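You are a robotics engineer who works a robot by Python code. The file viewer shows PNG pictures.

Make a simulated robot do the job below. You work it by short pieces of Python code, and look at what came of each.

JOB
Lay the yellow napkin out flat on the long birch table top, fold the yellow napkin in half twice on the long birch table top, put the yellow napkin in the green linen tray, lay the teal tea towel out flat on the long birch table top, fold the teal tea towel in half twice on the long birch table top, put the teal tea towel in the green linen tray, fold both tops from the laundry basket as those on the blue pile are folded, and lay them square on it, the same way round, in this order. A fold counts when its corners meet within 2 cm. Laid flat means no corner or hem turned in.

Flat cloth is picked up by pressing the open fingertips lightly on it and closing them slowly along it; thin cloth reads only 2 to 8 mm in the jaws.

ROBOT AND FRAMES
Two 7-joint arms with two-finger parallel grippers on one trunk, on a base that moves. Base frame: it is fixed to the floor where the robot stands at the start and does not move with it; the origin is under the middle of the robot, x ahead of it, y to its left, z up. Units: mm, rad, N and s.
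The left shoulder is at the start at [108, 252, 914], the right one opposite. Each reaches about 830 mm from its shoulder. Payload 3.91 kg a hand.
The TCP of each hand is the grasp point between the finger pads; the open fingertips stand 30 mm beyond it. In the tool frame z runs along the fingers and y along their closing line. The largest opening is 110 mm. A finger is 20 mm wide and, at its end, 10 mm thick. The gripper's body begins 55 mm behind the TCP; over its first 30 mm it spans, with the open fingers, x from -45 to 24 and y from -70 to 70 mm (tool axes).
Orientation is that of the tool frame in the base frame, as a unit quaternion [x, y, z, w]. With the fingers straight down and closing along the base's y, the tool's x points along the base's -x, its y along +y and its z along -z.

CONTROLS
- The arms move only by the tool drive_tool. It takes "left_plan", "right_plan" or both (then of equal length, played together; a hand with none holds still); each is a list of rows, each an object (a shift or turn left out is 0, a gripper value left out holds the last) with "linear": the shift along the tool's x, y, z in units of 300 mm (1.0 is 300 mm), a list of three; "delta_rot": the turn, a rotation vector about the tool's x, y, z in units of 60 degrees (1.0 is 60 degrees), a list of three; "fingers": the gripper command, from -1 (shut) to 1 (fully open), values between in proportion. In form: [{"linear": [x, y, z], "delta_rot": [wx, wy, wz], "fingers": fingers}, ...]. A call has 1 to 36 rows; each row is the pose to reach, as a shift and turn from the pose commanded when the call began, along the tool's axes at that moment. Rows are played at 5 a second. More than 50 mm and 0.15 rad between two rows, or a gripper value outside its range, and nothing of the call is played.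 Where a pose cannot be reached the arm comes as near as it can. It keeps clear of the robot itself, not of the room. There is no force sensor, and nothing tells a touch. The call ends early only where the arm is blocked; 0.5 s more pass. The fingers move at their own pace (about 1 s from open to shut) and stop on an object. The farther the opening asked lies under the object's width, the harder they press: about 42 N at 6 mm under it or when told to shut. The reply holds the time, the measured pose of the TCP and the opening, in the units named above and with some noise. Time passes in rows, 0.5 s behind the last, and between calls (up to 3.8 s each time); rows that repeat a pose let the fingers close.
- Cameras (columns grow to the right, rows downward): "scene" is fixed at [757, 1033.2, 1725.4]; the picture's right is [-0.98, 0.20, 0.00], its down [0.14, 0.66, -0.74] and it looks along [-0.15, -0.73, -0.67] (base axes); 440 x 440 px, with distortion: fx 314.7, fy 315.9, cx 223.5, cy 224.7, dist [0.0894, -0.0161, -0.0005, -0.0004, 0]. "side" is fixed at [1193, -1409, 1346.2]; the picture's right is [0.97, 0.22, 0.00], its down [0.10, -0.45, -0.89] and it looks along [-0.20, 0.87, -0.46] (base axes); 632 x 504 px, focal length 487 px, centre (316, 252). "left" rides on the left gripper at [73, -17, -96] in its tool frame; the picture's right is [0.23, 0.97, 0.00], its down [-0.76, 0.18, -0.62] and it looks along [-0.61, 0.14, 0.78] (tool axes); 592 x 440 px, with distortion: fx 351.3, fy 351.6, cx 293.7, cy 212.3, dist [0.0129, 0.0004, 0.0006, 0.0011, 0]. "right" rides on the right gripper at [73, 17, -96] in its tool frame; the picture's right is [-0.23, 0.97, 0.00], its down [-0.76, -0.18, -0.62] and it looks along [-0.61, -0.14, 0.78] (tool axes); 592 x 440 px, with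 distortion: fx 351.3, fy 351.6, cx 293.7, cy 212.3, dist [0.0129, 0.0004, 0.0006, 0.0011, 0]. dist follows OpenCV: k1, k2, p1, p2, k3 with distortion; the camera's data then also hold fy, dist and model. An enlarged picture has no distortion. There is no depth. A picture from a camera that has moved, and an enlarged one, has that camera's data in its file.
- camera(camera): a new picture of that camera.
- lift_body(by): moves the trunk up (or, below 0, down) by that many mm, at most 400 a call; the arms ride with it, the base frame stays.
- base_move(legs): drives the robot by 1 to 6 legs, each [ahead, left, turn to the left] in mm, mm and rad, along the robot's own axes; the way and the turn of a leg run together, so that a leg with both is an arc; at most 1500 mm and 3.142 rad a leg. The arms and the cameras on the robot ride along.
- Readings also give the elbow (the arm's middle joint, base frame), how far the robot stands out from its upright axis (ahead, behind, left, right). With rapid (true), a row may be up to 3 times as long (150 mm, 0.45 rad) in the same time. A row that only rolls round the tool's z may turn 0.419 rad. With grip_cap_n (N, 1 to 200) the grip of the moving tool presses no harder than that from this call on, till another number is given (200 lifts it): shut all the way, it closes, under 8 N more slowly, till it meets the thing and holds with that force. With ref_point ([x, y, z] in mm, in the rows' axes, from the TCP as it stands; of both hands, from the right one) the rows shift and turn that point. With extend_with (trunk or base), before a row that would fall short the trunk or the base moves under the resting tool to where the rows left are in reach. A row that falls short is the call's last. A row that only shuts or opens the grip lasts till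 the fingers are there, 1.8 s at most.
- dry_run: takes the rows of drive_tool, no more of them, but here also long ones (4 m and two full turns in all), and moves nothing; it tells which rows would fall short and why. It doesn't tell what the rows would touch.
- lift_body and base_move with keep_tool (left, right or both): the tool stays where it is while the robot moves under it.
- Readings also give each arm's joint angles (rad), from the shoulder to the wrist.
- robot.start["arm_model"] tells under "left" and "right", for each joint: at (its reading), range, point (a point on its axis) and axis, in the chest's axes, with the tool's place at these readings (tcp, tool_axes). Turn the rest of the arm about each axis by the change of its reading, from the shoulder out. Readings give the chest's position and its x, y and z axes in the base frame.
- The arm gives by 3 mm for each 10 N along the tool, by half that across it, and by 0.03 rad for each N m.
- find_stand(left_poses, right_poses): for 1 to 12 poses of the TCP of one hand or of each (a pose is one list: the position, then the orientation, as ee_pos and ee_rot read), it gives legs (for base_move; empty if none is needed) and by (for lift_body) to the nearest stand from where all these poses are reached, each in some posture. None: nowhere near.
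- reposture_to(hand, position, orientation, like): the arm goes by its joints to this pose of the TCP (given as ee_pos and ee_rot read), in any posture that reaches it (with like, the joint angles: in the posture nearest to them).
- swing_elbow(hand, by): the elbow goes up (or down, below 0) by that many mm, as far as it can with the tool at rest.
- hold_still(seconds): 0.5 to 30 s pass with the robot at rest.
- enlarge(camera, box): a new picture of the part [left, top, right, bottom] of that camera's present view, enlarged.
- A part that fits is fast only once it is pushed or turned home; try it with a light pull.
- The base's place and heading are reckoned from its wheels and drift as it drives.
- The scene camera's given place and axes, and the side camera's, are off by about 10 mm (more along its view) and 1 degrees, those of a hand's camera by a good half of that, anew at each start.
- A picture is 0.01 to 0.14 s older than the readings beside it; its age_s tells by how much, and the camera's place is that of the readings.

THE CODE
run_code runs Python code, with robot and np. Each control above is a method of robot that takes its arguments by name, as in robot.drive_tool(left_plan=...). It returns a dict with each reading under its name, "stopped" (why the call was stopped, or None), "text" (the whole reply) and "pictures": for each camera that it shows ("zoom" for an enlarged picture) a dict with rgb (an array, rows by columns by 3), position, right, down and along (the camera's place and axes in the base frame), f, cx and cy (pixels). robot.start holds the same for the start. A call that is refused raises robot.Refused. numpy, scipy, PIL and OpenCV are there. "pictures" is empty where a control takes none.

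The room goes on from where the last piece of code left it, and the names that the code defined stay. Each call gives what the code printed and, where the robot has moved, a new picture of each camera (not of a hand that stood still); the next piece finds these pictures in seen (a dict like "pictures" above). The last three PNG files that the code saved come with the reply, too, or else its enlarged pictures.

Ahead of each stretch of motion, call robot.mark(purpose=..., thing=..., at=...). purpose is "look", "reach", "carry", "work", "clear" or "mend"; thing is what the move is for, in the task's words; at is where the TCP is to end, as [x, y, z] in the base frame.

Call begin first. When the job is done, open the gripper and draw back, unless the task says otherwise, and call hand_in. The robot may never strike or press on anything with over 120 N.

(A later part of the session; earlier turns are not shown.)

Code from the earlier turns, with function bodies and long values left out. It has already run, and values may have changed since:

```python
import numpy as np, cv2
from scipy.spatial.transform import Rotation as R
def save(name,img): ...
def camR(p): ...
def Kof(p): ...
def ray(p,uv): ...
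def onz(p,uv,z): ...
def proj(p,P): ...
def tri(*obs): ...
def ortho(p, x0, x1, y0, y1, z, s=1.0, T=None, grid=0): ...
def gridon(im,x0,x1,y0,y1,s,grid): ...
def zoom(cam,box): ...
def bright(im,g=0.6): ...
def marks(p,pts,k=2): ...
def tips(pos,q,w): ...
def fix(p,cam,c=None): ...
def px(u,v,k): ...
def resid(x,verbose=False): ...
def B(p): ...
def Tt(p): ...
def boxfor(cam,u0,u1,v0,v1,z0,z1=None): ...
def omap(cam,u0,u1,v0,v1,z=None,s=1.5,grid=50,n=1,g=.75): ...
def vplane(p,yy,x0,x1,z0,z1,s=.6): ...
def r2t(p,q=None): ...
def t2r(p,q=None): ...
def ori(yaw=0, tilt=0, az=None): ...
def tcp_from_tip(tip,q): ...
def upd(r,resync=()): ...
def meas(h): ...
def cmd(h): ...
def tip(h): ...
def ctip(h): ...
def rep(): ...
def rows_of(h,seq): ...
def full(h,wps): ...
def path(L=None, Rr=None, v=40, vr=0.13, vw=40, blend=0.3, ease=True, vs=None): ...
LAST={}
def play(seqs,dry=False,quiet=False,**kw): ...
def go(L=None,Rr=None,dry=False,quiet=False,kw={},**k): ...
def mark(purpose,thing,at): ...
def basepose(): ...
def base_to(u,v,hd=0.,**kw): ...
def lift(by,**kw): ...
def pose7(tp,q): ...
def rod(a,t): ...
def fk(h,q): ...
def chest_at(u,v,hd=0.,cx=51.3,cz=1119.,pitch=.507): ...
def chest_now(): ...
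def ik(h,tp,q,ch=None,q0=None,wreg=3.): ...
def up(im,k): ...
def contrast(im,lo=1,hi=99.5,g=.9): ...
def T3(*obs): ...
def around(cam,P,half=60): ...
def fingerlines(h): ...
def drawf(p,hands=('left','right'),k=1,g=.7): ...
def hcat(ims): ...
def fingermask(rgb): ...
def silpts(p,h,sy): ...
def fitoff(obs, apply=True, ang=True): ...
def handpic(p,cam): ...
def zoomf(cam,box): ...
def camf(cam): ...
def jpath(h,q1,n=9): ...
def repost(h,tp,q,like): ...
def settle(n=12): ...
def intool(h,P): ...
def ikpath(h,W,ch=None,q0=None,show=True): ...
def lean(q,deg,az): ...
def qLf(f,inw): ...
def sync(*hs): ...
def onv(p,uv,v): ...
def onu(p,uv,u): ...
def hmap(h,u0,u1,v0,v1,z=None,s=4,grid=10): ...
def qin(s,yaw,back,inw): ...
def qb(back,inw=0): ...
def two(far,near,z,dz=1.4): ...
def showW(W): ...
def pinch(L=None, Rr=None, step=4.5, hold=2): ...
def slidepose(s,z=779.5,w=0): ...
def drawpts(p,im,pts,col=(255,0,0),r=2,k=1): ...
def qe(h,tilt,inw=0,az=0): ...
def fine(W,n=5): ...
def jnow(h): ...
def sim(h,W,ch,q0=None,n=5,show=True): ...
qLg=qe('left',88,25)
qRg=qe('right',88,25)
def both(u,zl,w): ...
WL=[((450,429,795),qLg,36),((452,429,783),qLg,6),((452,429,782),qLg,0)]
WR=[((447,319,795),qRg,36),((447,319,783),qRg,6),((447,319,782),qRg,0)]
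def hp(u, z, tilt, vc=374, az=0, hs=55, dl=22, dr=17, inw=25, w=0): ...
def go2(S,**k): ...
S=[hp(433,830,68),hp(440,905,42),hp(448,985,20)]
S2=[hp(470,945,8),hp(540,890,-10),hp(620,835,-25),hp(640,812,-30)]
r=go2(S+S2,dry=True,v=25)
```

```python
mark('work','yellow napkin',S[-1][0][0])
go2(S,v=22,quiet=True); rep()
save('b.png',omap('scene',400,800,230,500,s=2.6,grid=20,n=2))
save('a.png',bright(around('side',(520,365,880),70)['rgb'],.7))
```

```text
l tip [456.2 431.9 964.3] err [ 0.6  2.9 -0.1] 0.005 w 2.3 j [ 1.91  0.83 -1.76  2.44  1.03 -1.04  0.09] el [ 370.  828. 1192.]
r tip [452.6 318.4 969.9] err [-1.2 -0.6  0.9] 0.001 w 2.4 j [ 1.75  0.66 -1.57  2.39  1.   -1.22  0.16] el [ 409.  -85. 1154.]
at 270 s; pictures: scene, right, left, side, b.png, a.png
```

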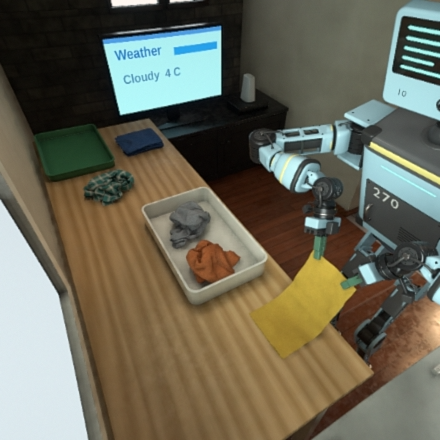

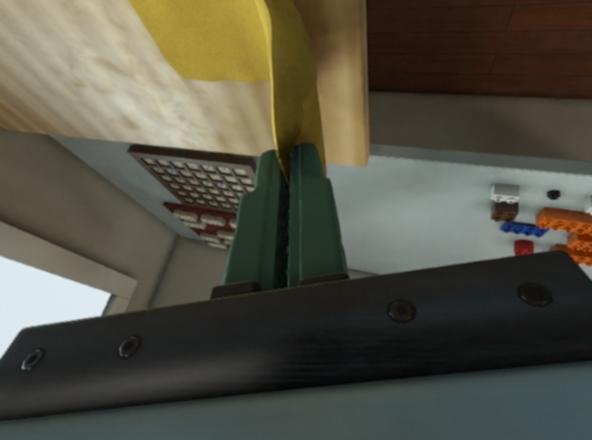

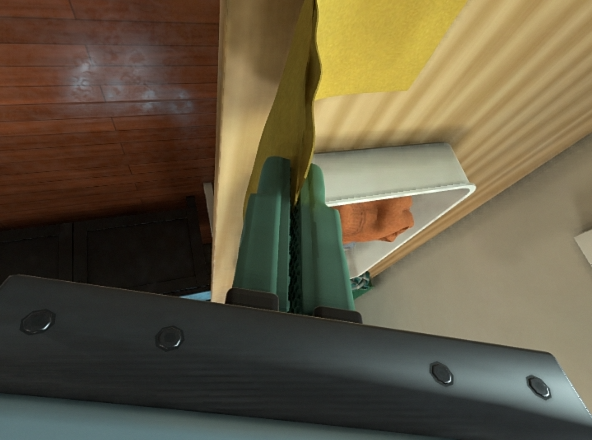

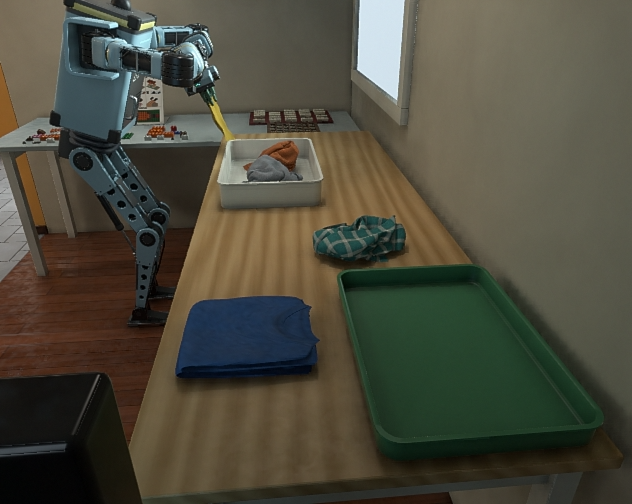

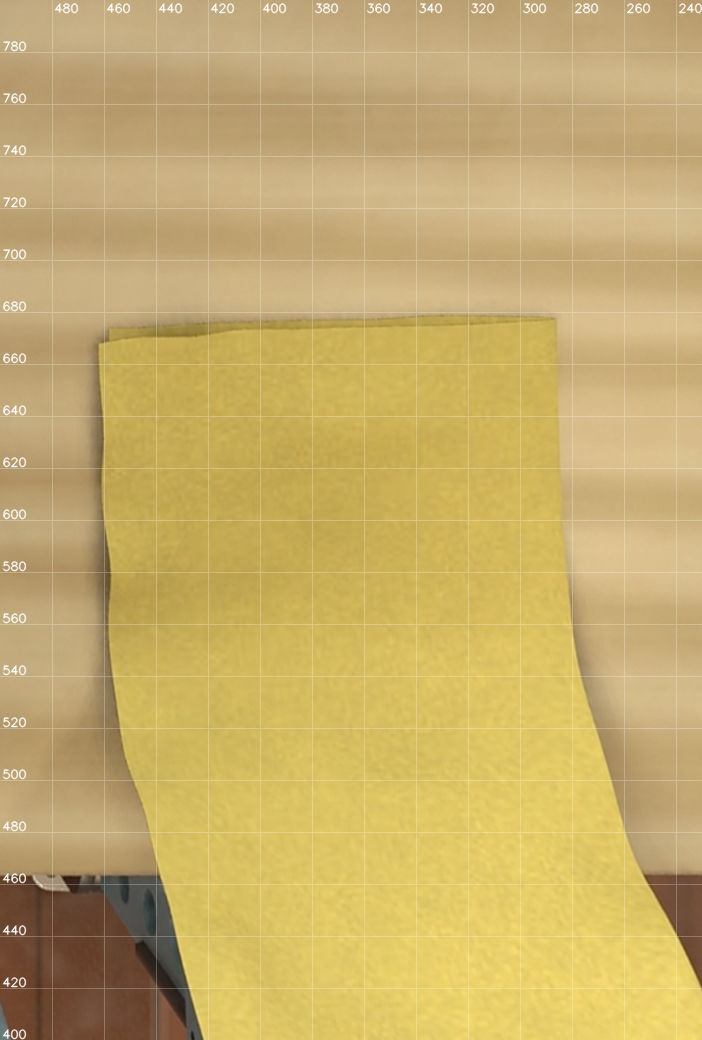

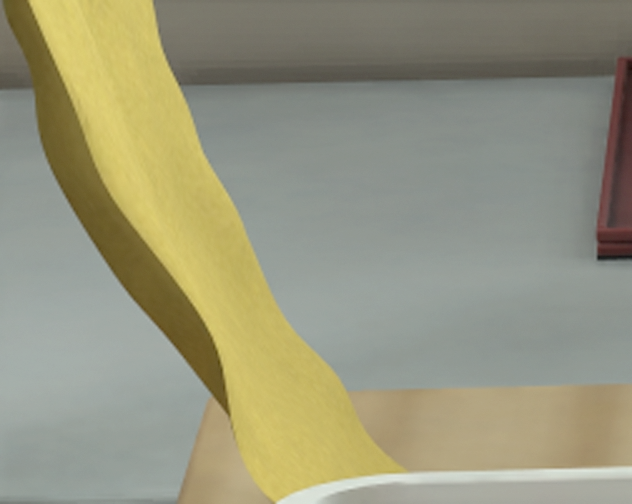

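```python
S=[hp(422,987,18),hp(450,955,10),hp(490,915,0),hp(560,865,-14),hp(610,835,-22)]
r=go2(S+[hp(634,811,-24)],dry=True,v=25); print(r['text'][:300])
mark('work','yellow napkin',S[-1][0][0])
go2(S[:1],v=15,quiet=True)
a=omap('scene',430,720,230,500,s=2.6,grid=20,n=1)
go2(S[1:],v=18,quiet=True); rep()
save('b.png',hcat([a,omap('scene',430,720,230,500,s=2.6,grid=20,n=1)]))
save('a.png',hcat([bright(camf('left')['rgb'],.7),bright(camf('right')['rgb'],.7)]))
```

```text
dry 14 rows: every row is in reach
every row is in reach
l tip [601.  429.5 814.9] err [-0.8  0.6  0.3] 0.003 w 2.3 j [ 1.61  0.33 -1.66  0.99  2.03 -1.3  -0.98] el [ 431.  683. 1101.]
r tip [604.3 318.6 820.4] err [ 0.5 -0.4  1.2] 0.004 w 2.4 j [ 1.54  0.24 -1.48  0.95  1.86 -1.36 -0.88] el [ 433.   48. 1081.]
at 274 s; pictures: scene, right, left, side, b.png, a.png
```

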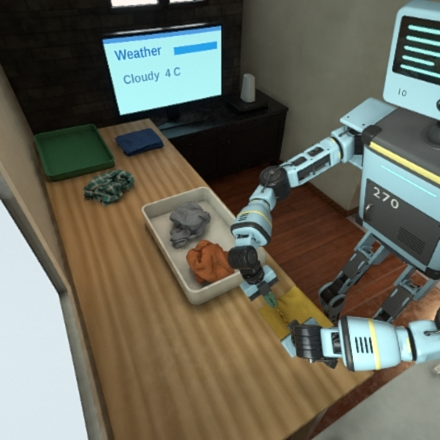

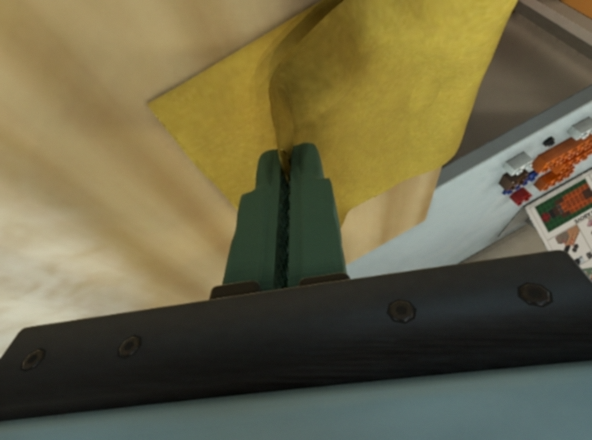

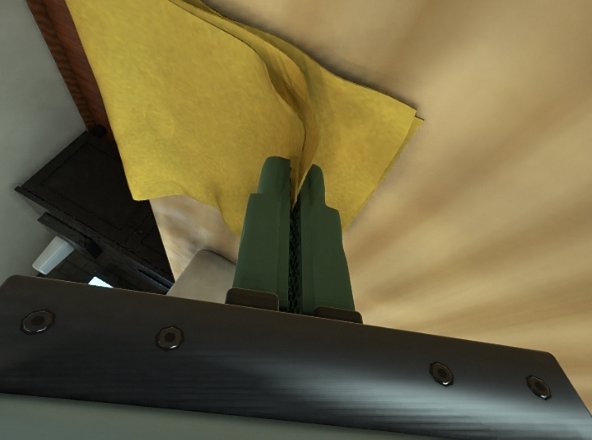

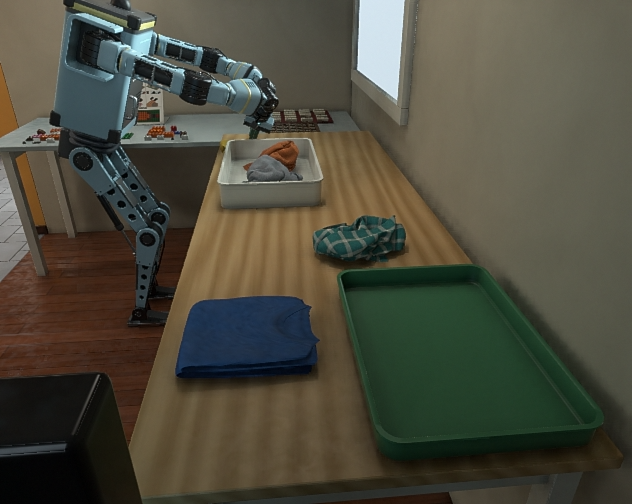

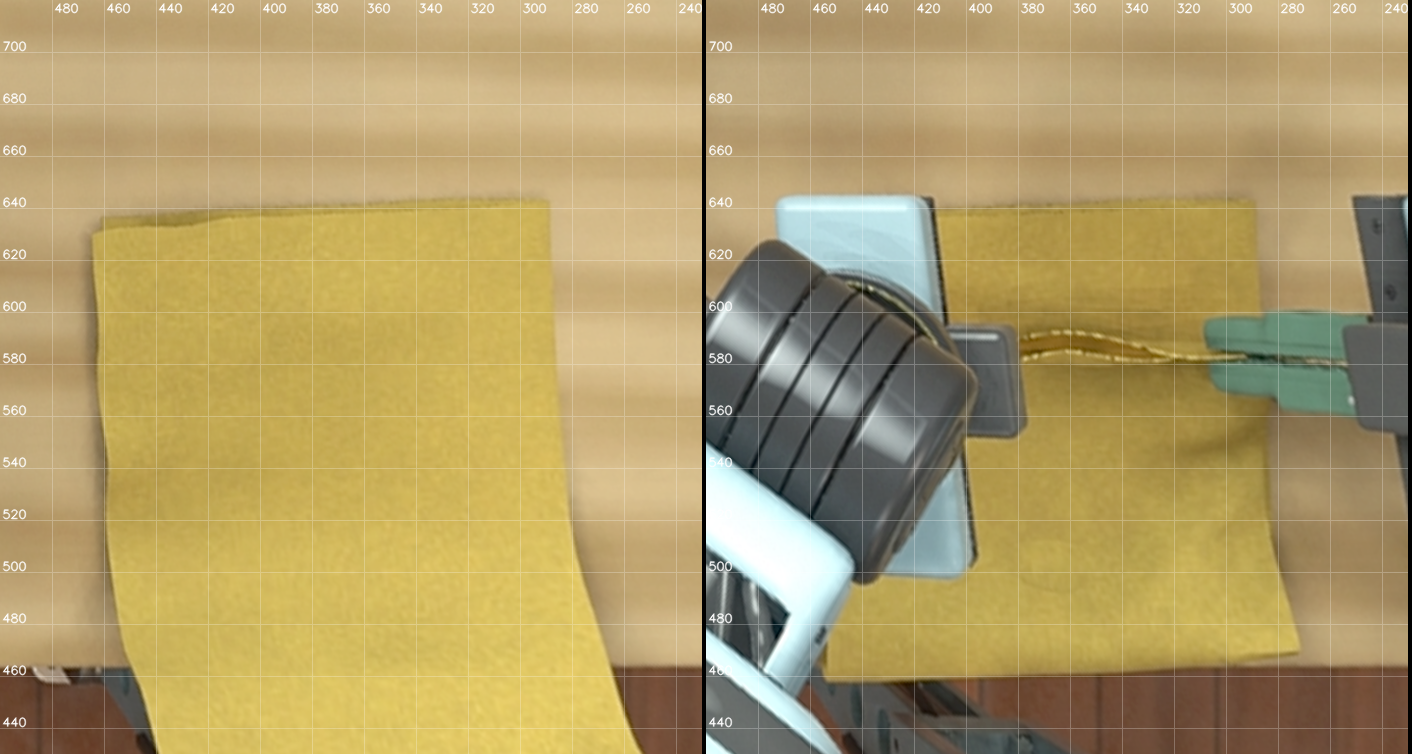

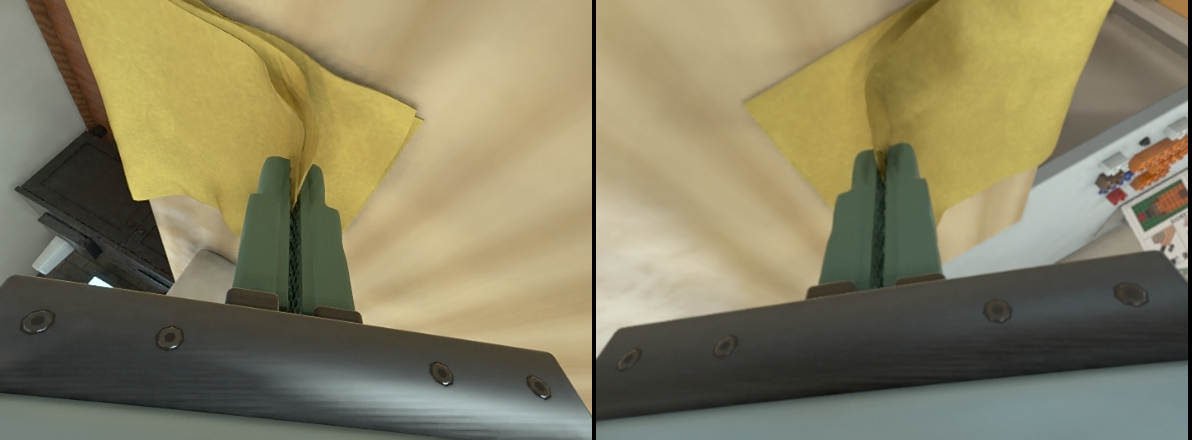

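```python
e0=hp(622,817,-27,vc=375,az=3.6); e1=hp(622,817,-27,vc=375,az=3.6,w=18)
def back(wp,d,add=(0,0,0),w=None):
    return (np.array(wp[0])-wp[1].apply([0,0,1])*d+np.array(add),wp[1],wp[2] if w is None else w)
e2=tuple(back(x,24,(2,0,0)) for x in e1)
e3=((np.array([585,470,860.]),qe('left',-5,15),20),(np.array([590,280,860.]),qe('right',-5,15),20))
r=go2([e0,e1,e2,e3],dry=True); print(r['text'][:300])
if 'every row' in r['text']:
    go2([e0],v=8,quiet=True); rep()
    mark('clear','yellow napkin',e3[0][0])
    go2([e1,e2,e3],vs=[10,9,25],vw=9,blend=0.1,quiet=True); rep()
    save('b.png',omap('scene',430,720,230,500,s=3.2,grid=20,n=1))
    save('a.png',hcat([bright(camf('left')['rgb'],.7),bright(camf('right')['rgb'],.7)]))
```

```text
dry 7 rows: every row is in reach
every row is in reach
l tip [608.6 429.8 796.8] err [-0.   0.5 -0.5] 0.006 w 2.3 j [ 1.57  0.26 -1.64  0.79  2.07 -1.37 -1.02] el [ 434.  657. 1086.]
r tip [617.6 319.6 801.8] err [-0.2 -0.1 -0.1] 0.006 w 2.4 j [ 1.55 -0.01 -1.51  0.4   1.94 -1.53 -1.19] el [ 437.  133. 1082.]
l tip [585.6 471.4 860.4] err [0.5 1.4 0.4] 0.005 w 19.8 j [ 1.83  0.57 -1.82  1.55  1.74 -1.1  -0.65] el [ 419.  758. 1164.]
r tip [590.4 280.4 862.2] err [0.3 0.4 2.2] 0.006 w 19.2 j [ 1.71  0.47 -1.64  1.5   1.61 -1.21 -0.55] el [ 435.  -26. 1130.]
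at 279 s; pictures: scene, right, left, side, b.png, a.png
```

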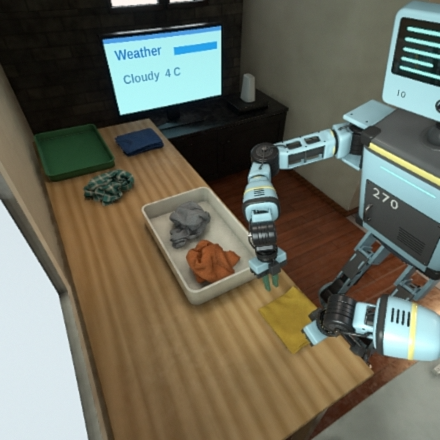

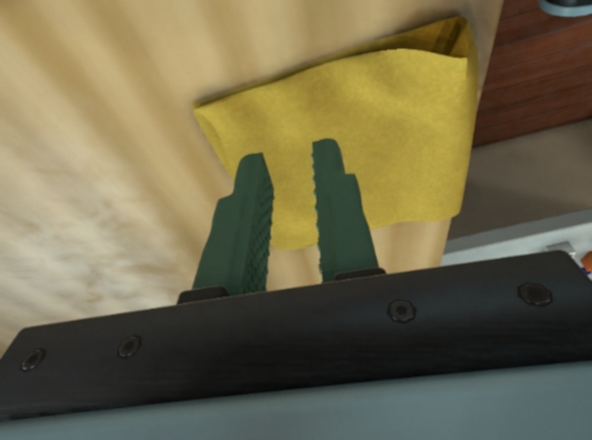

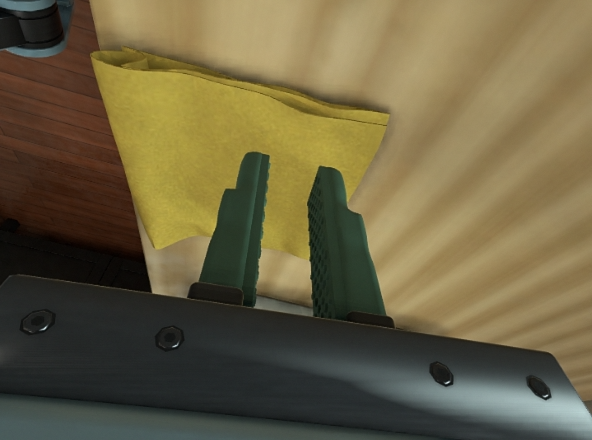

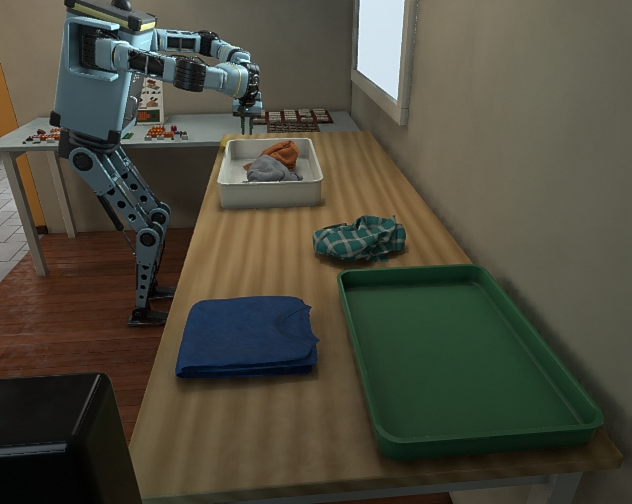

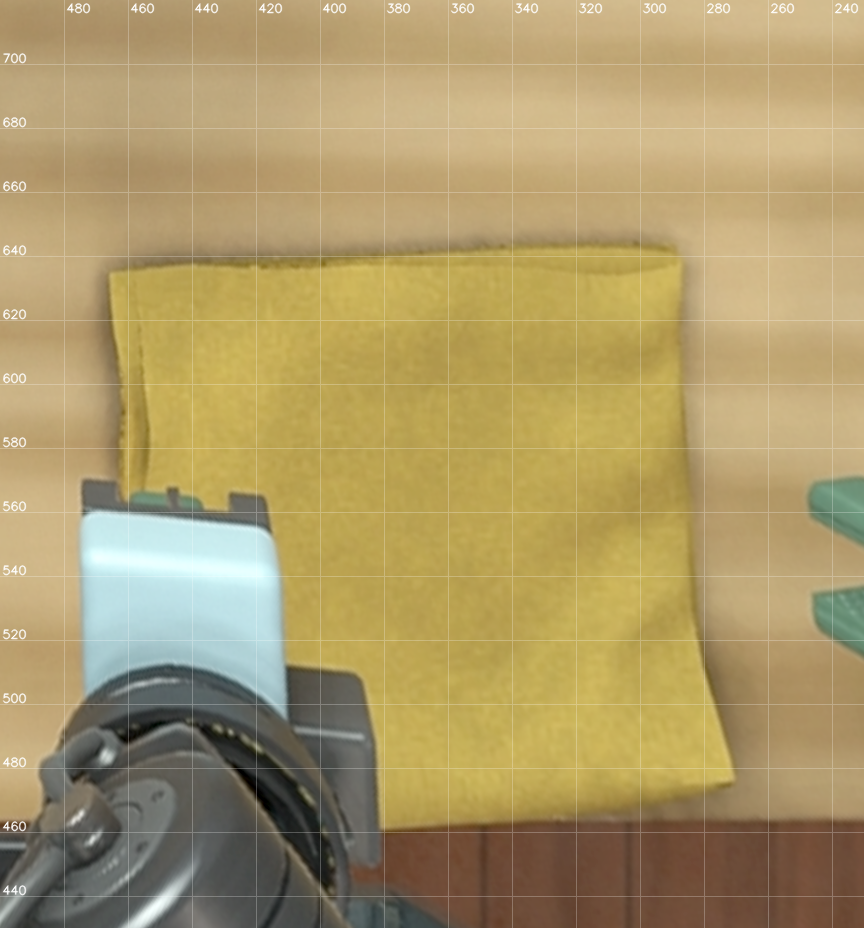

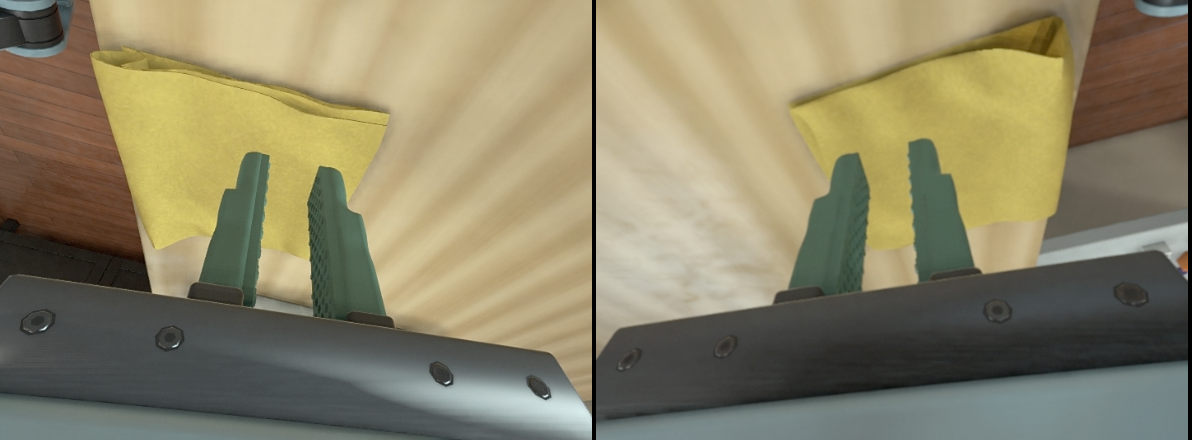

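```python
pl=camf('left')
save('a.png',hcat([contrast(zoomf('left',[340,85,420,145])['rgb'])]))
save('b.png',hcat([omap('side',780,1180,-1300,-770,z=825,s=1.6,grid=50,n=2),omap('side',780,1180,-1300,-770,z=785,s=1.6,grid=50,n=2)]))
save('c.png',bright(zoomf('scene',[20,10,300,200])['rgb'],.6))
```

```text
at 279 s; pictures: a.png, b.png, c.png
```

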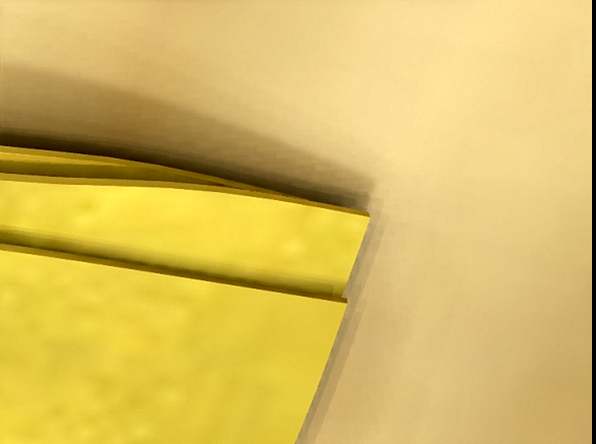

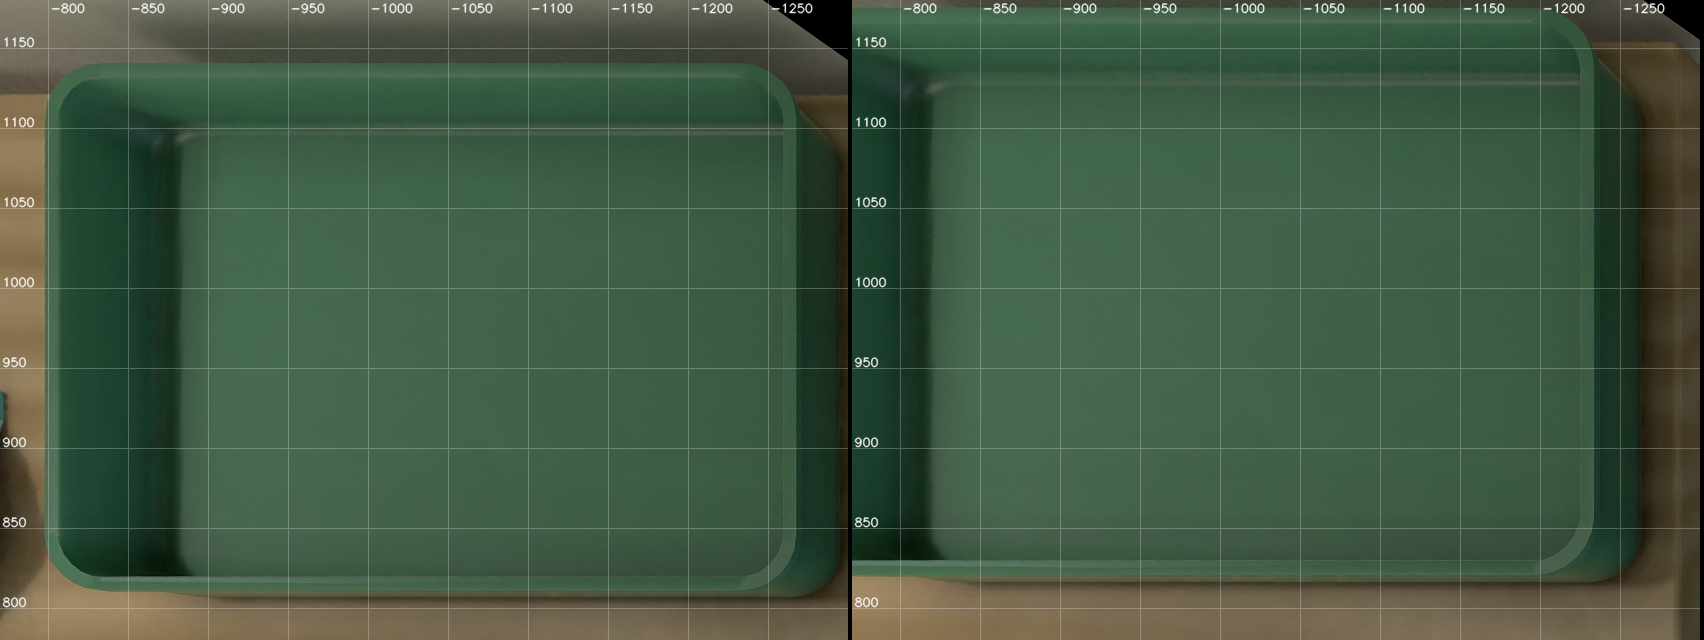

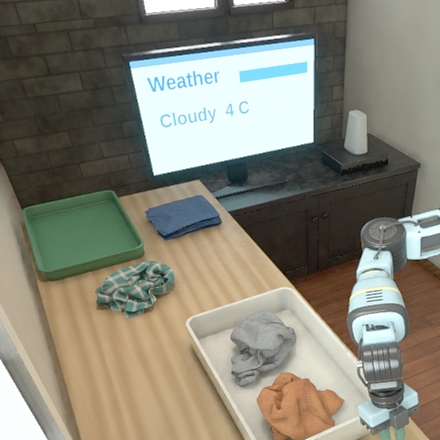

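```python
ps=camf('side'); pc=camf('scene')
a=zoomf('scene',[85,20,125,60]); b=zoomf('side',[60,350,160,430])
save('a.png',hcat([bright(a['rgb'],.5),bright(b['rgb'],.5)]))
print('TV corner',T3((pc,(102.5,37)),(ps,(105,375))))
print('tray rim', T3((pc,(35,135)),(ps,(600,420))))
for bv in (-900,-960):
  for bu in (300,):
    ch=chest_at(bu,bv,0,cx=24,cz=1204,pitch=0.345)
    for i,h in enumerate(('left','right')):
        W=[hp(520,1010,15,vc=bv)[i][:2],hp(1000,975,15,vc=-1150)[i][:2],hp(860,815,35,vc=-1150)[i][:2]]
        print(bv); sim(h,W,ch)
```

```text
TV corner (array([  596.1, -1524.6,  1195.7]), array([7.9, 7.9]))
tray rim (array([ 1130.8, -1253.8,   825.2]), array([2.9, 2.9]))
-900
l [ 526. -845.  989.] [ 1.98  0.49 -1.63  2.46  1.44 -1.25  0.34] 76.8 [ 650. -517. 1215.]
l [ 1006. -1095.   954.] [ 1.81 -0.35 -1.57  0.35  1.68 -0.86 -0.97] 53.2 [ 643. -791. 1164.]
l [  873. -1095.   797.] [ 1.47 -0.18 -1.7   0.96  0.67 -0.71 -0.17] 0.0 [ 632. -737. 1054.]
-900
r [ 524. -955.  994.] [ 1.75  0.47 -1.4   2.46  1.41 -1.49  0.31] 77.5 [  649. -1277.  1150.]
r [ 1004. -1205.   959.] [ 1.77  0.52 -1.32  0.6   1.78 -1.3  -1.62] 0.0 [  644. -1291.  1159.]
r [  870. -1205.   801.] [ 1.36  1.05 -1.51  1.57  1.45 -0.43 -1.26] 0.0 [  507. -1425.  1097.]
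-960
l [ 526. -905.  989.] [ 1.98  0.49 -1.63  2.46  1.44 -1.25  0.34] 76.8 [ 650. -577. 1215.]
l [ 1006. -1095.   954.] [ 1.82 -0.35 -1.6   0.2   1.81 -0.96 -1.15] 28.9 [ 644. -851. 1168.]
l [  873. -1095.   797.] [ 1.52  0.01 -1.76  1.21  0.64 -0.71 -0.07] 0.0 [ 648. -733. 1064.]
-960
r [  524. -1015.   994.] [ 1.75  0.47 -1.4   2.46  1.41 -1.49  0.31] 77.5 [  649. -1337.  1150.]
r [ 1004. -1205.   959.] [ 1.75  0.49 -1.32  0.75  1.73 -1.24 -1.45] 0.0 [  647. -1343.  1155.]
r [  870. -1205.   801.] [ 1.36  0.96 -1.51  1.64  1.13 -0.47 -0.92] 0.0 [  527. -1467.  1085.]
at 279 s; pictures: a.png
```

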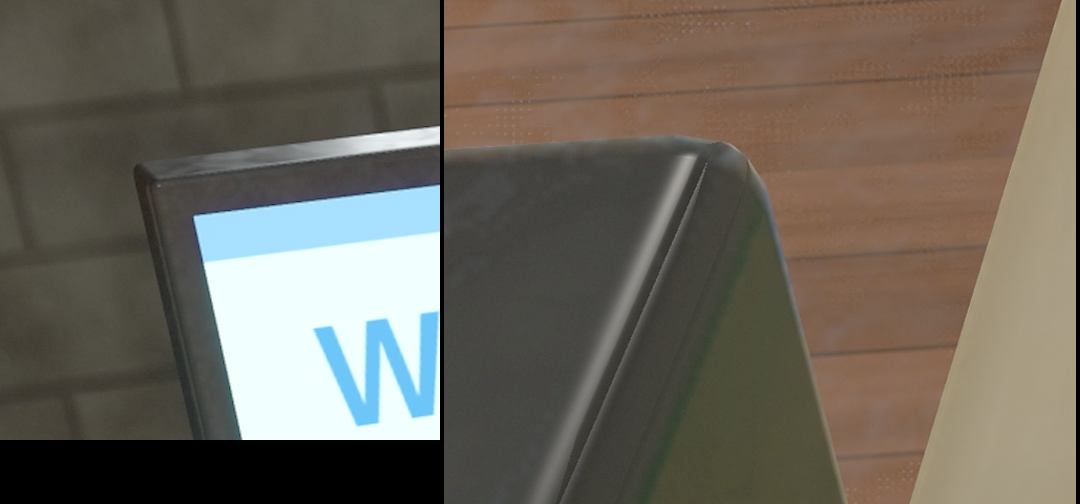

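```python
for bv,bu,hd in ((-900,300,0),(-880,300,-0.2),(-930,260,0)):
    ch=chest_at(bu,bv,hd,cx=24,cz=1204,pitch=0.345); print(bv,bu,hd)
    for i,h in enumerate(('left','right')):
        W=[hp(bu+400,1010,25,vc=bv,inw=20)[i][:2],hp(1030,975,38,vc=-1150,inw=20)[i][:2],hp(880,815,40,vc=-1150,inw=20)[i][:2]]
        sim(h,W,ch)
print(LAST['r']['stands out'])
```

```text
-900 300 0
l [ 709. -845.  990.] [ 1.96  0.68 -1.69  2.34  1.05 -1.18  0.13] 0.0 [ 621. -462. 1206.]
l [ 1044. -1095.   958.] [ 1.76 -0.35 -1.57  0.43  1.19 -0.65 -0.77] 43.1 [ 641. -791. 1150.]
l [  894. -1095.   798.] [ 1.43 -0.26 -1.65  0.84  0.52 -0.76 -0.18] 0.0 [ 620. -761. 1049.]
r [ 707. -955.  995.] [ 1.81  0.68 -1.52  2.35  1.04 -1.3   0.07] 0.0 [  619. -1339.  1170.]
r [ 1040. -1205.   962.] [ 1.76  0.7  -1.52  1.01  1.72 -0.76 -1.49] 0.0 [  613. -1344.  1158.]
r [  891. -1205.   802.] [ 1.48  1.01 -1.69  1.57  1.05 -0.34 -0.85] 0.0 [  525. -1418.  1108.]
-880 300 -0.2
l [ 709. -825.  990.] [ 1.97  0.9  -1.7   2.46  1.07 -1.24  0.21] 12.3 [ 665. -450. 1207.]
l [ 1044. -1095.   958.] [ 1.79 -0.33 -1.68  0.19  1.42 -0.71 -0.87] 6.9 [ 661. -835. 1157.]
l [  894. -1095.   798.] [ 1.56 -0.04 -1.83  1.07  0.54 -0.84  0.16] 0.0 [ 685. -745. 1074.]
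r [ 707. -935.  995.] [ 1.82  0.46 -1.53  2.17  1.09 -1.25 -0.08] 0.0 [  572. -1315.  1168.]
r [ 1040. -1205.   962.] [ 1.79  0.17 -1.48  0.3   1.98 -0.9  -1.97] 0.2 [  611. -1227.  1158.]
r [  891. -1205.   802.] [ 1.5   0.72 -1.64  1.32  1.44 -0.4  -1.32] 0.0 [  494. -1378.  1087.]
-930 260 0
l [ 669. -875.  990.] [ 1.96  0.68 -1.69  2.34  1.05 -1.18  0.13] 0.0 [ 581. -492. 1206.]
l [ 1044. -1095.   958.] [ 1.76 -0.35 -1.58  0.3   1.32 -0.59 -0.94] 56.2 [ 601. -821. 1150.]
l [  894. -1095.   798.] [ 1.46 -0.24 -1.63  0.72  0.65 -0.66 -0.32] 0.0 [ 585. -786. 1055.]
r [ 667. -985.  995.] [ 1.81  0.68 -1.52  2.35  1.04 -1.3   0.07] 0.0 [  579. -1369.  1170.]
r [ 1040. -1205.   962.] [ 1.77  0.49 -1.5   0.69  1.8  -0.79 -1.63] 0.0 [  608. -1312.  1156.]
r [  891. -1205.   802.] [ 1.49  0.87 -1.66  1.43  1.13 -0.37 -0.91] 0.0 [  518. -1417.  1097.]
[578.0, 280.0, 482.0, 444.0]
at 279 s; pictures: none, as the robot has not moved
```

```python
qa=qe('left',0,12); qb_=qe('right',0,12)
WL=[((570,425,815),qa,0),((565,418,796),qa,0),((565,418,784.5),qa,0)]
WR=[((573,325,815),qb_,0),((570,332,796),qb_,0),((570,332,784.5),qb_,0)]
r=go(L=WL,Rr=WR,dry=True); print(r['text'][:200])
mark('work','yellow napkin',(533,418,785))
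go(L=WL,Rr=WR,vs=[25,15,6],quiet=True); rep()
go(L=[((533,418,784.5),qa,0)],Rr=[((533,332,784.5),qb_,0)],v=7,quiet=True); rep()
mark('reach','yellow napkin',(420,436,790))
WL=[((530,420,812),qa,5),((470,430,835),qe('left',35,18),35),((420,436,810),qe('left',65,22),55),((410,436,788),qe('left',86,22),64)]
WR=[((530,330,812),qb_,5),((470,320,835),qe('right',35,18),35),((420,312,810),qe('right',65,22),55),((410,312,788),qe('right',86,22),64)]
r=go(L=WL,Rr=WR,dry=True,vr=0.14); print(r['text'][:300])
if 'every row' in r['text']:
    go(L=WL,Rr=WR,vr=0.14,vs=[20,35,35,25],quiet=True); rep()
    save('b.png',omap('scene',400,690,230,500,s=3.2,grid=20,n=1))
    save('a.png',hcat([bright(camf('left')['rgb'],.7),bright(camf('right')['rgb'],.7)]))
    save('c.png',around('side',(450,365,780),35)['rgb'])
```

```text
dry 4 rows: every row is in reach
every row is in reach
l tip [565.1 419.4 784.3] err [ 0.2  1.3 -0.1] 0.005 w 0.1 j [ 1.73  0.41 -1.92  1.54  1.5  -0.96 -0.44] el [ 433.  706. 1133.]
r tip [569.4 330.9 784.7] err [-0.7 -1.1  0.2] 0.004 w 0.1 j [ 1.61  0.31 -1.74  1.44  1.39 -1.08 -0.4 ] el [ 440.   26. 1096.]
l tip [533.1 419.6 784.9] err [0.1 1.5 0.5] 0.003 w 0.1 j [ 1.75  0.45 -1.96  1.67  1.43 -0.94 -0.31] el [ 430.  722. 1137.]
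r tip [533.4 331.8 785.2] err [ 0.3 -0.3  0.7] 0.004 w 0.1 j [ 1.61  0.36 -1.76  1.6   1.31 -1.09 -0.27] el [ 432.   12. 1092.]
dry 13 rows: every row is in reach
every row is in reach
l tip [409.8 435.9 787. ] err [-0.2 -0.2 -1. ] 0.004 w 63.6 j [ 1.03  0.59 -2.19  1.93 -1.21 -1.54  0.48] el [294. 765. 964.]
r tip [408.2 311.5 788. ] err [-1.9 -0.3 -0. ] 0.007 w 64.3 j [ 1.03  0.44 -2.18  1.88 -1.12 -1.61  0.42] el [312. -19. 948.]
at 287 s; pictures: scene, right, left, side, b.png, a.png, c.png
```

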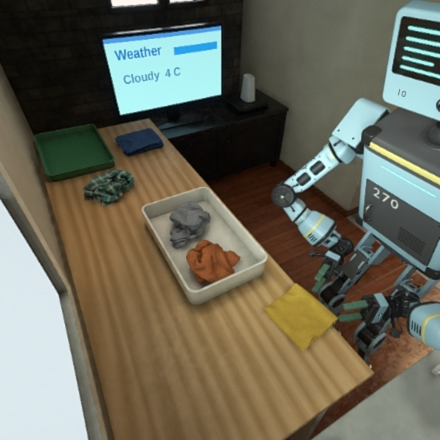

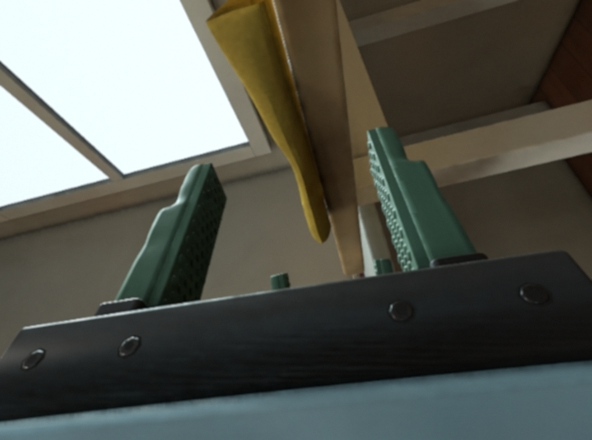

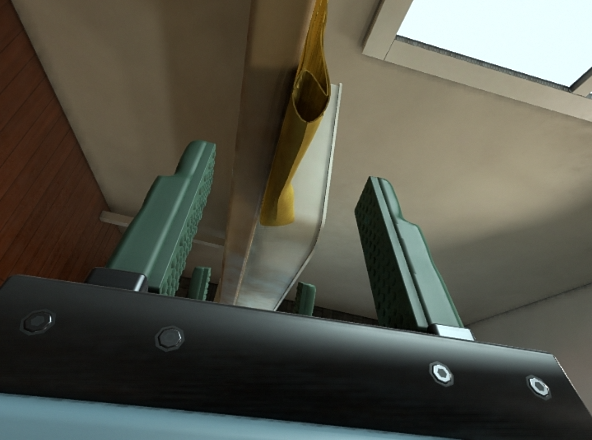

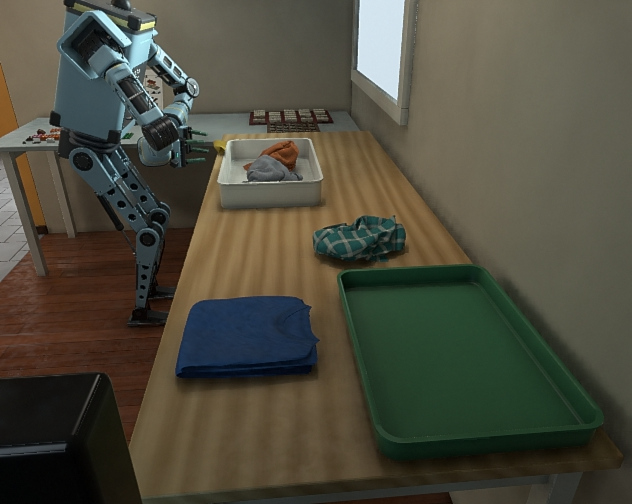

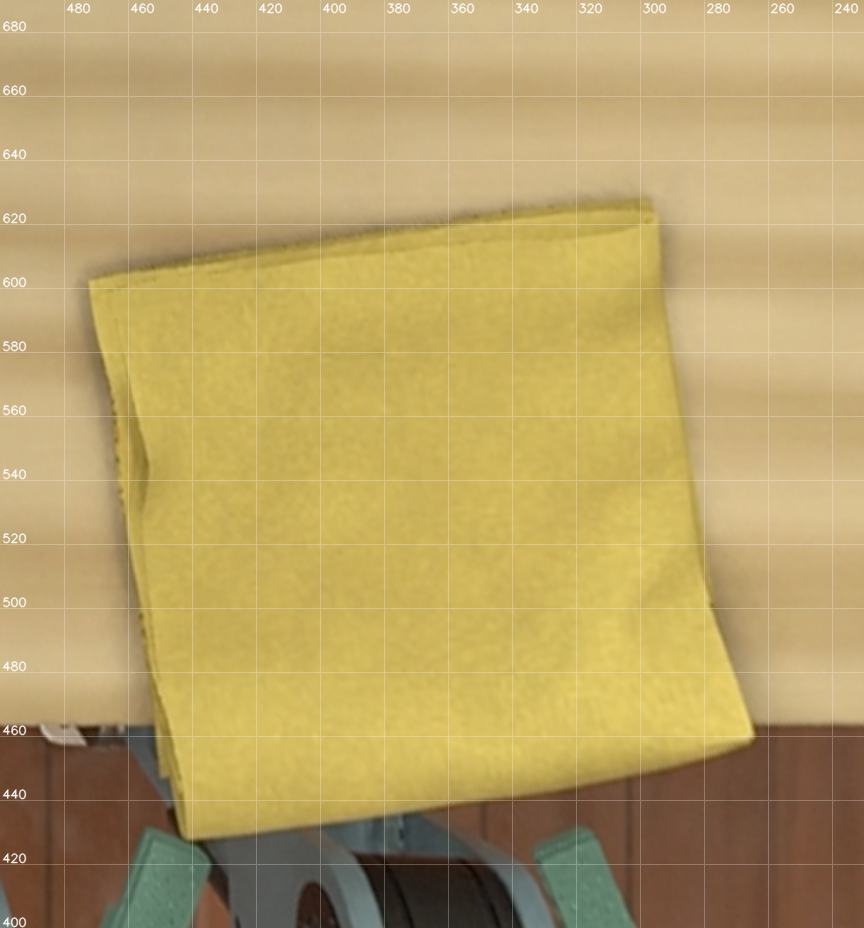

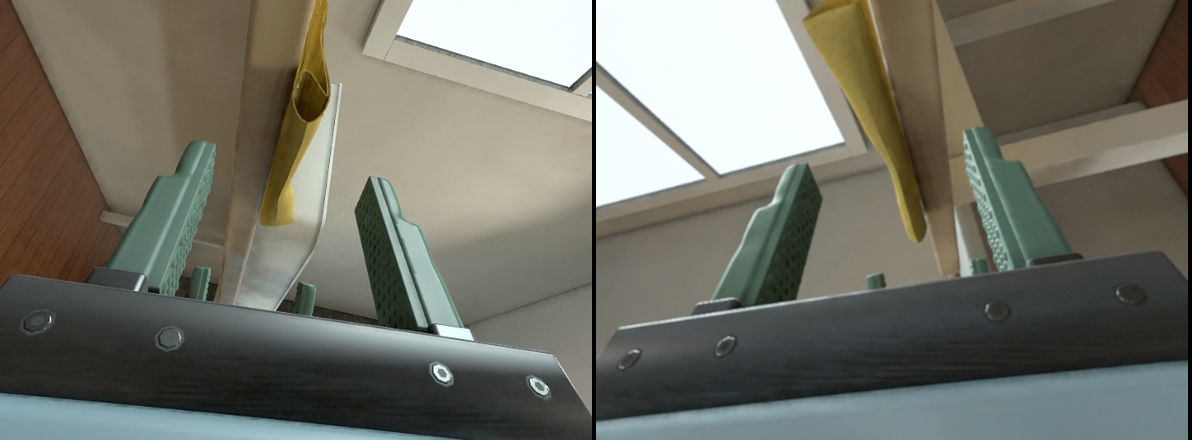

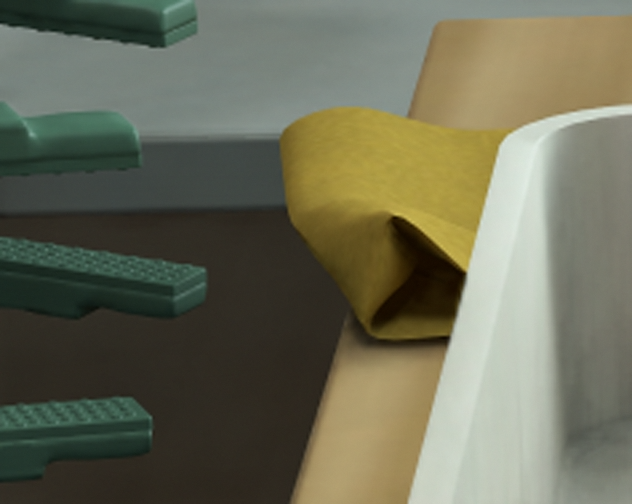

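```python
def lowest(q,w):
    P=np.array([[x,y,0] for x in (-10,10) for y in (-(w/2+10),(w/2+10))],float); Q=q.apply(P); return Q[np.argmin(Q[:,2])]
def press_at(u,v,z,q,w):
    return (np.array([u,v,z],float)-lowest(q,w),q,w)
qs=qe('right',55,10); print(lowest(qs,40))
P0=press_at(520,335,815,qs,40); P1=press_at(522,335,780.5,qs,40); P2=press_at(495,335,780.5,qs,40); P3=press_at(490,333,815,qs,40)
WR=[((440,320,850),qe('right',68,15),45),P0,P1]
r=go(Rr=WR+[P2,P3],dry=True); print(r['text'][:200])
if 'every row' in r['text']:
    mark('mend','yellow napkin',P2[0])
    go(Rr=WR,vs=[30,30,9],blend=0.2,quiet=True); rep()
    go(Rr=[P2],v=6,quiet=True); rep()
    go(Rr=[P3,((430,320,838),qe('right',72,18),55),((405,310,790),qe('right',86,22),64)],vs=[15,30,25],quiet=True); rep()
    save('b.png',omap('scene',400,690,230,500,s=3.2,grid=20,n=1))
    save('a.png',hcat([bright(camf('left')['rgb'],.7),bright(camf('right')['rgb'],.7)]))
    save('c.png',around('side',(450,365,780),35)['rgb'])
```

```text
[-15.78485049  -9.84807753 -25.57056636]
dry 9 rows: every row is in reach
every row is in reach
l tip [409.9 436.  787.1] err [-0.2  0.  -0.9] 0.003 w 63.6 j [ 1.03  0.59 -2.19  1.94 -1.21 -1.54  0.48] el [294. 765. 964.]
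r tip [537.6 344.4 808.3] err [-0.3 -0.4  2.1] 0.005 w 39.0 j [ 1.2   0.38 -1.72  1.94 -0.19 -1.42  0.14] el [368.   6. 985.]
l tip [410.  436.  787.1] err [-0.1 -0.  -0.9] 0.003 w 63.6 j [ 1.03  0.59 -2.19  1.94 -1.21 -1.54  0.48] el [294. 765. 964.]
r tip [511.2 345.2 807.1] err [0.3 0.4 0.9] 0.005 w 39.3 j [ 1.18  0.38 -1.75  2.   -0.23 -1.48  0.16] el [363.   3. 980.]
l tip [409.3 436.8 788.8] err [-0.8  0.7  0.8] 0.003 w 63.6 j [ 1.03  0.59 -2.19  1.94 -1.21 -1.54  0.48] el [294. 770. 958.]
r tip [405.8 309.5 790.4] err [ 0.8 -0.5  0.4] 0.002 w 64.3 j [ 1.    0.46 -2.15  1.9  -1.15 -1.58  0.4 ] el [306. -26. 943.]
at 294 s; pictures: scene, side, b.png, a.png, c.png
```

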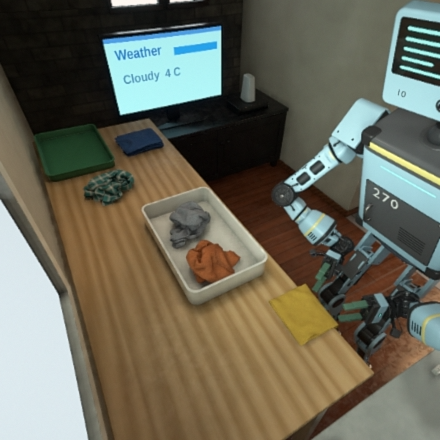

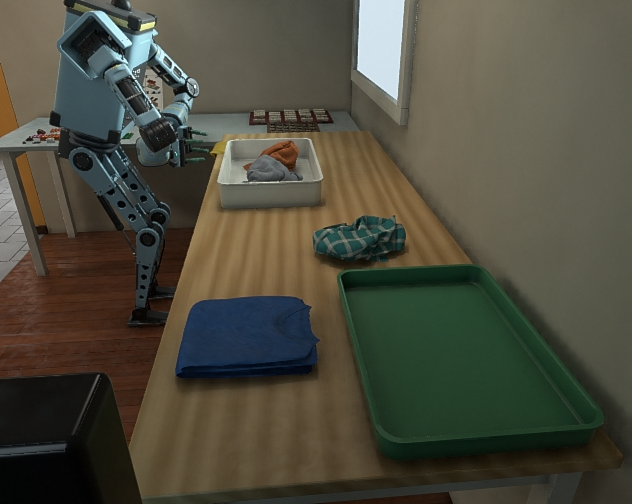

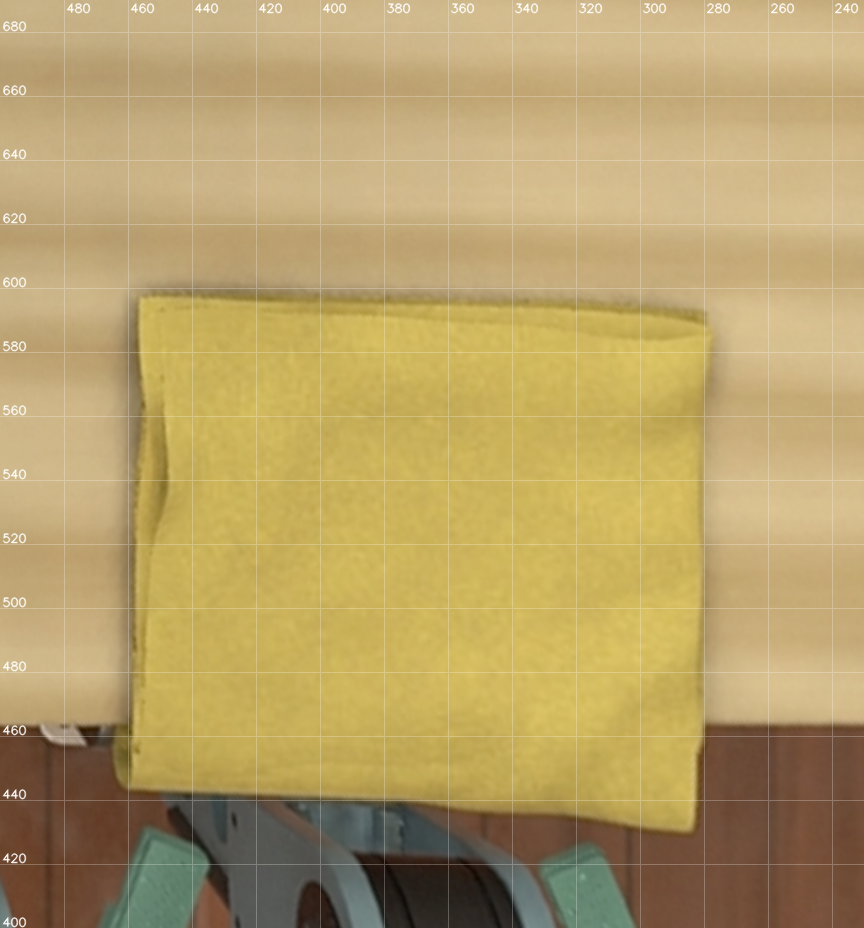

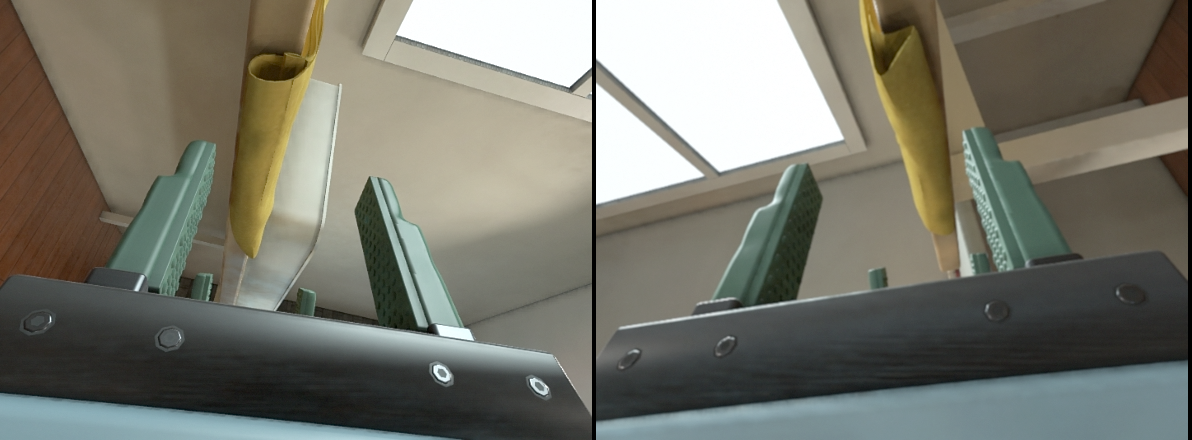

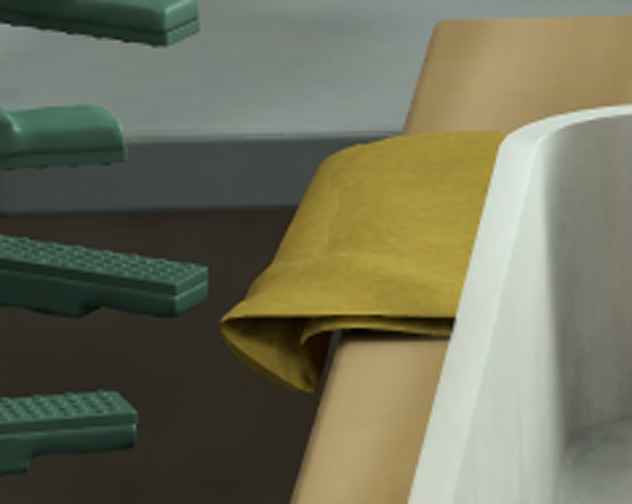

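```python
qLg=qe('left',88,22); qRg=qe('right',88,22)
def both(u,zl,w): return ((u,426,zl+w/2),qLg,w),((u,314,zl+w/2),qRg,w)
S=[both(432,742,64),both(463,742,64),both(463,750,64),both(457,757,64),both(452,765,64),both(449,773,64),both(450,779,64)]
mark('reach','yellow napkin',(452,426,783))
go2(S,vs=[14,10,5,5,5,5,5],blend=0,quiet=True); rep()
save('a.png',hcat([contrast(zoomf('left',[150,20,420,300])['rgb'],g=.6),contrast(zoomf('right',[170,0,440,280])['rgb'],g=.6)]))
save('b.png',omap('scene',400,690,230,500,s=3.2,grid=20,n=1))
save('c.png',around('side',(450,365,780),35)['rgb'])
```

```text
l tip [449.9 427.9 811.3] err [-0.1  1.8  0.4] 0.005 w 63.6 j [ 1.1   0.59 -2.13  1.95 -1.16 -1.48  0.46] el [314. 767. 977.]
r tip [448.7 312.8 812.5] err [-1.3 -1.2  1.3] 0.008 w 64.5 j [ 1.09  0.47 -2.11  1.91 -1.1  -1.52  0.4 ] el [325. -31. 962.]
at 297 s; pictures: scene, right, left, side, a.png, b.png, c.png
```

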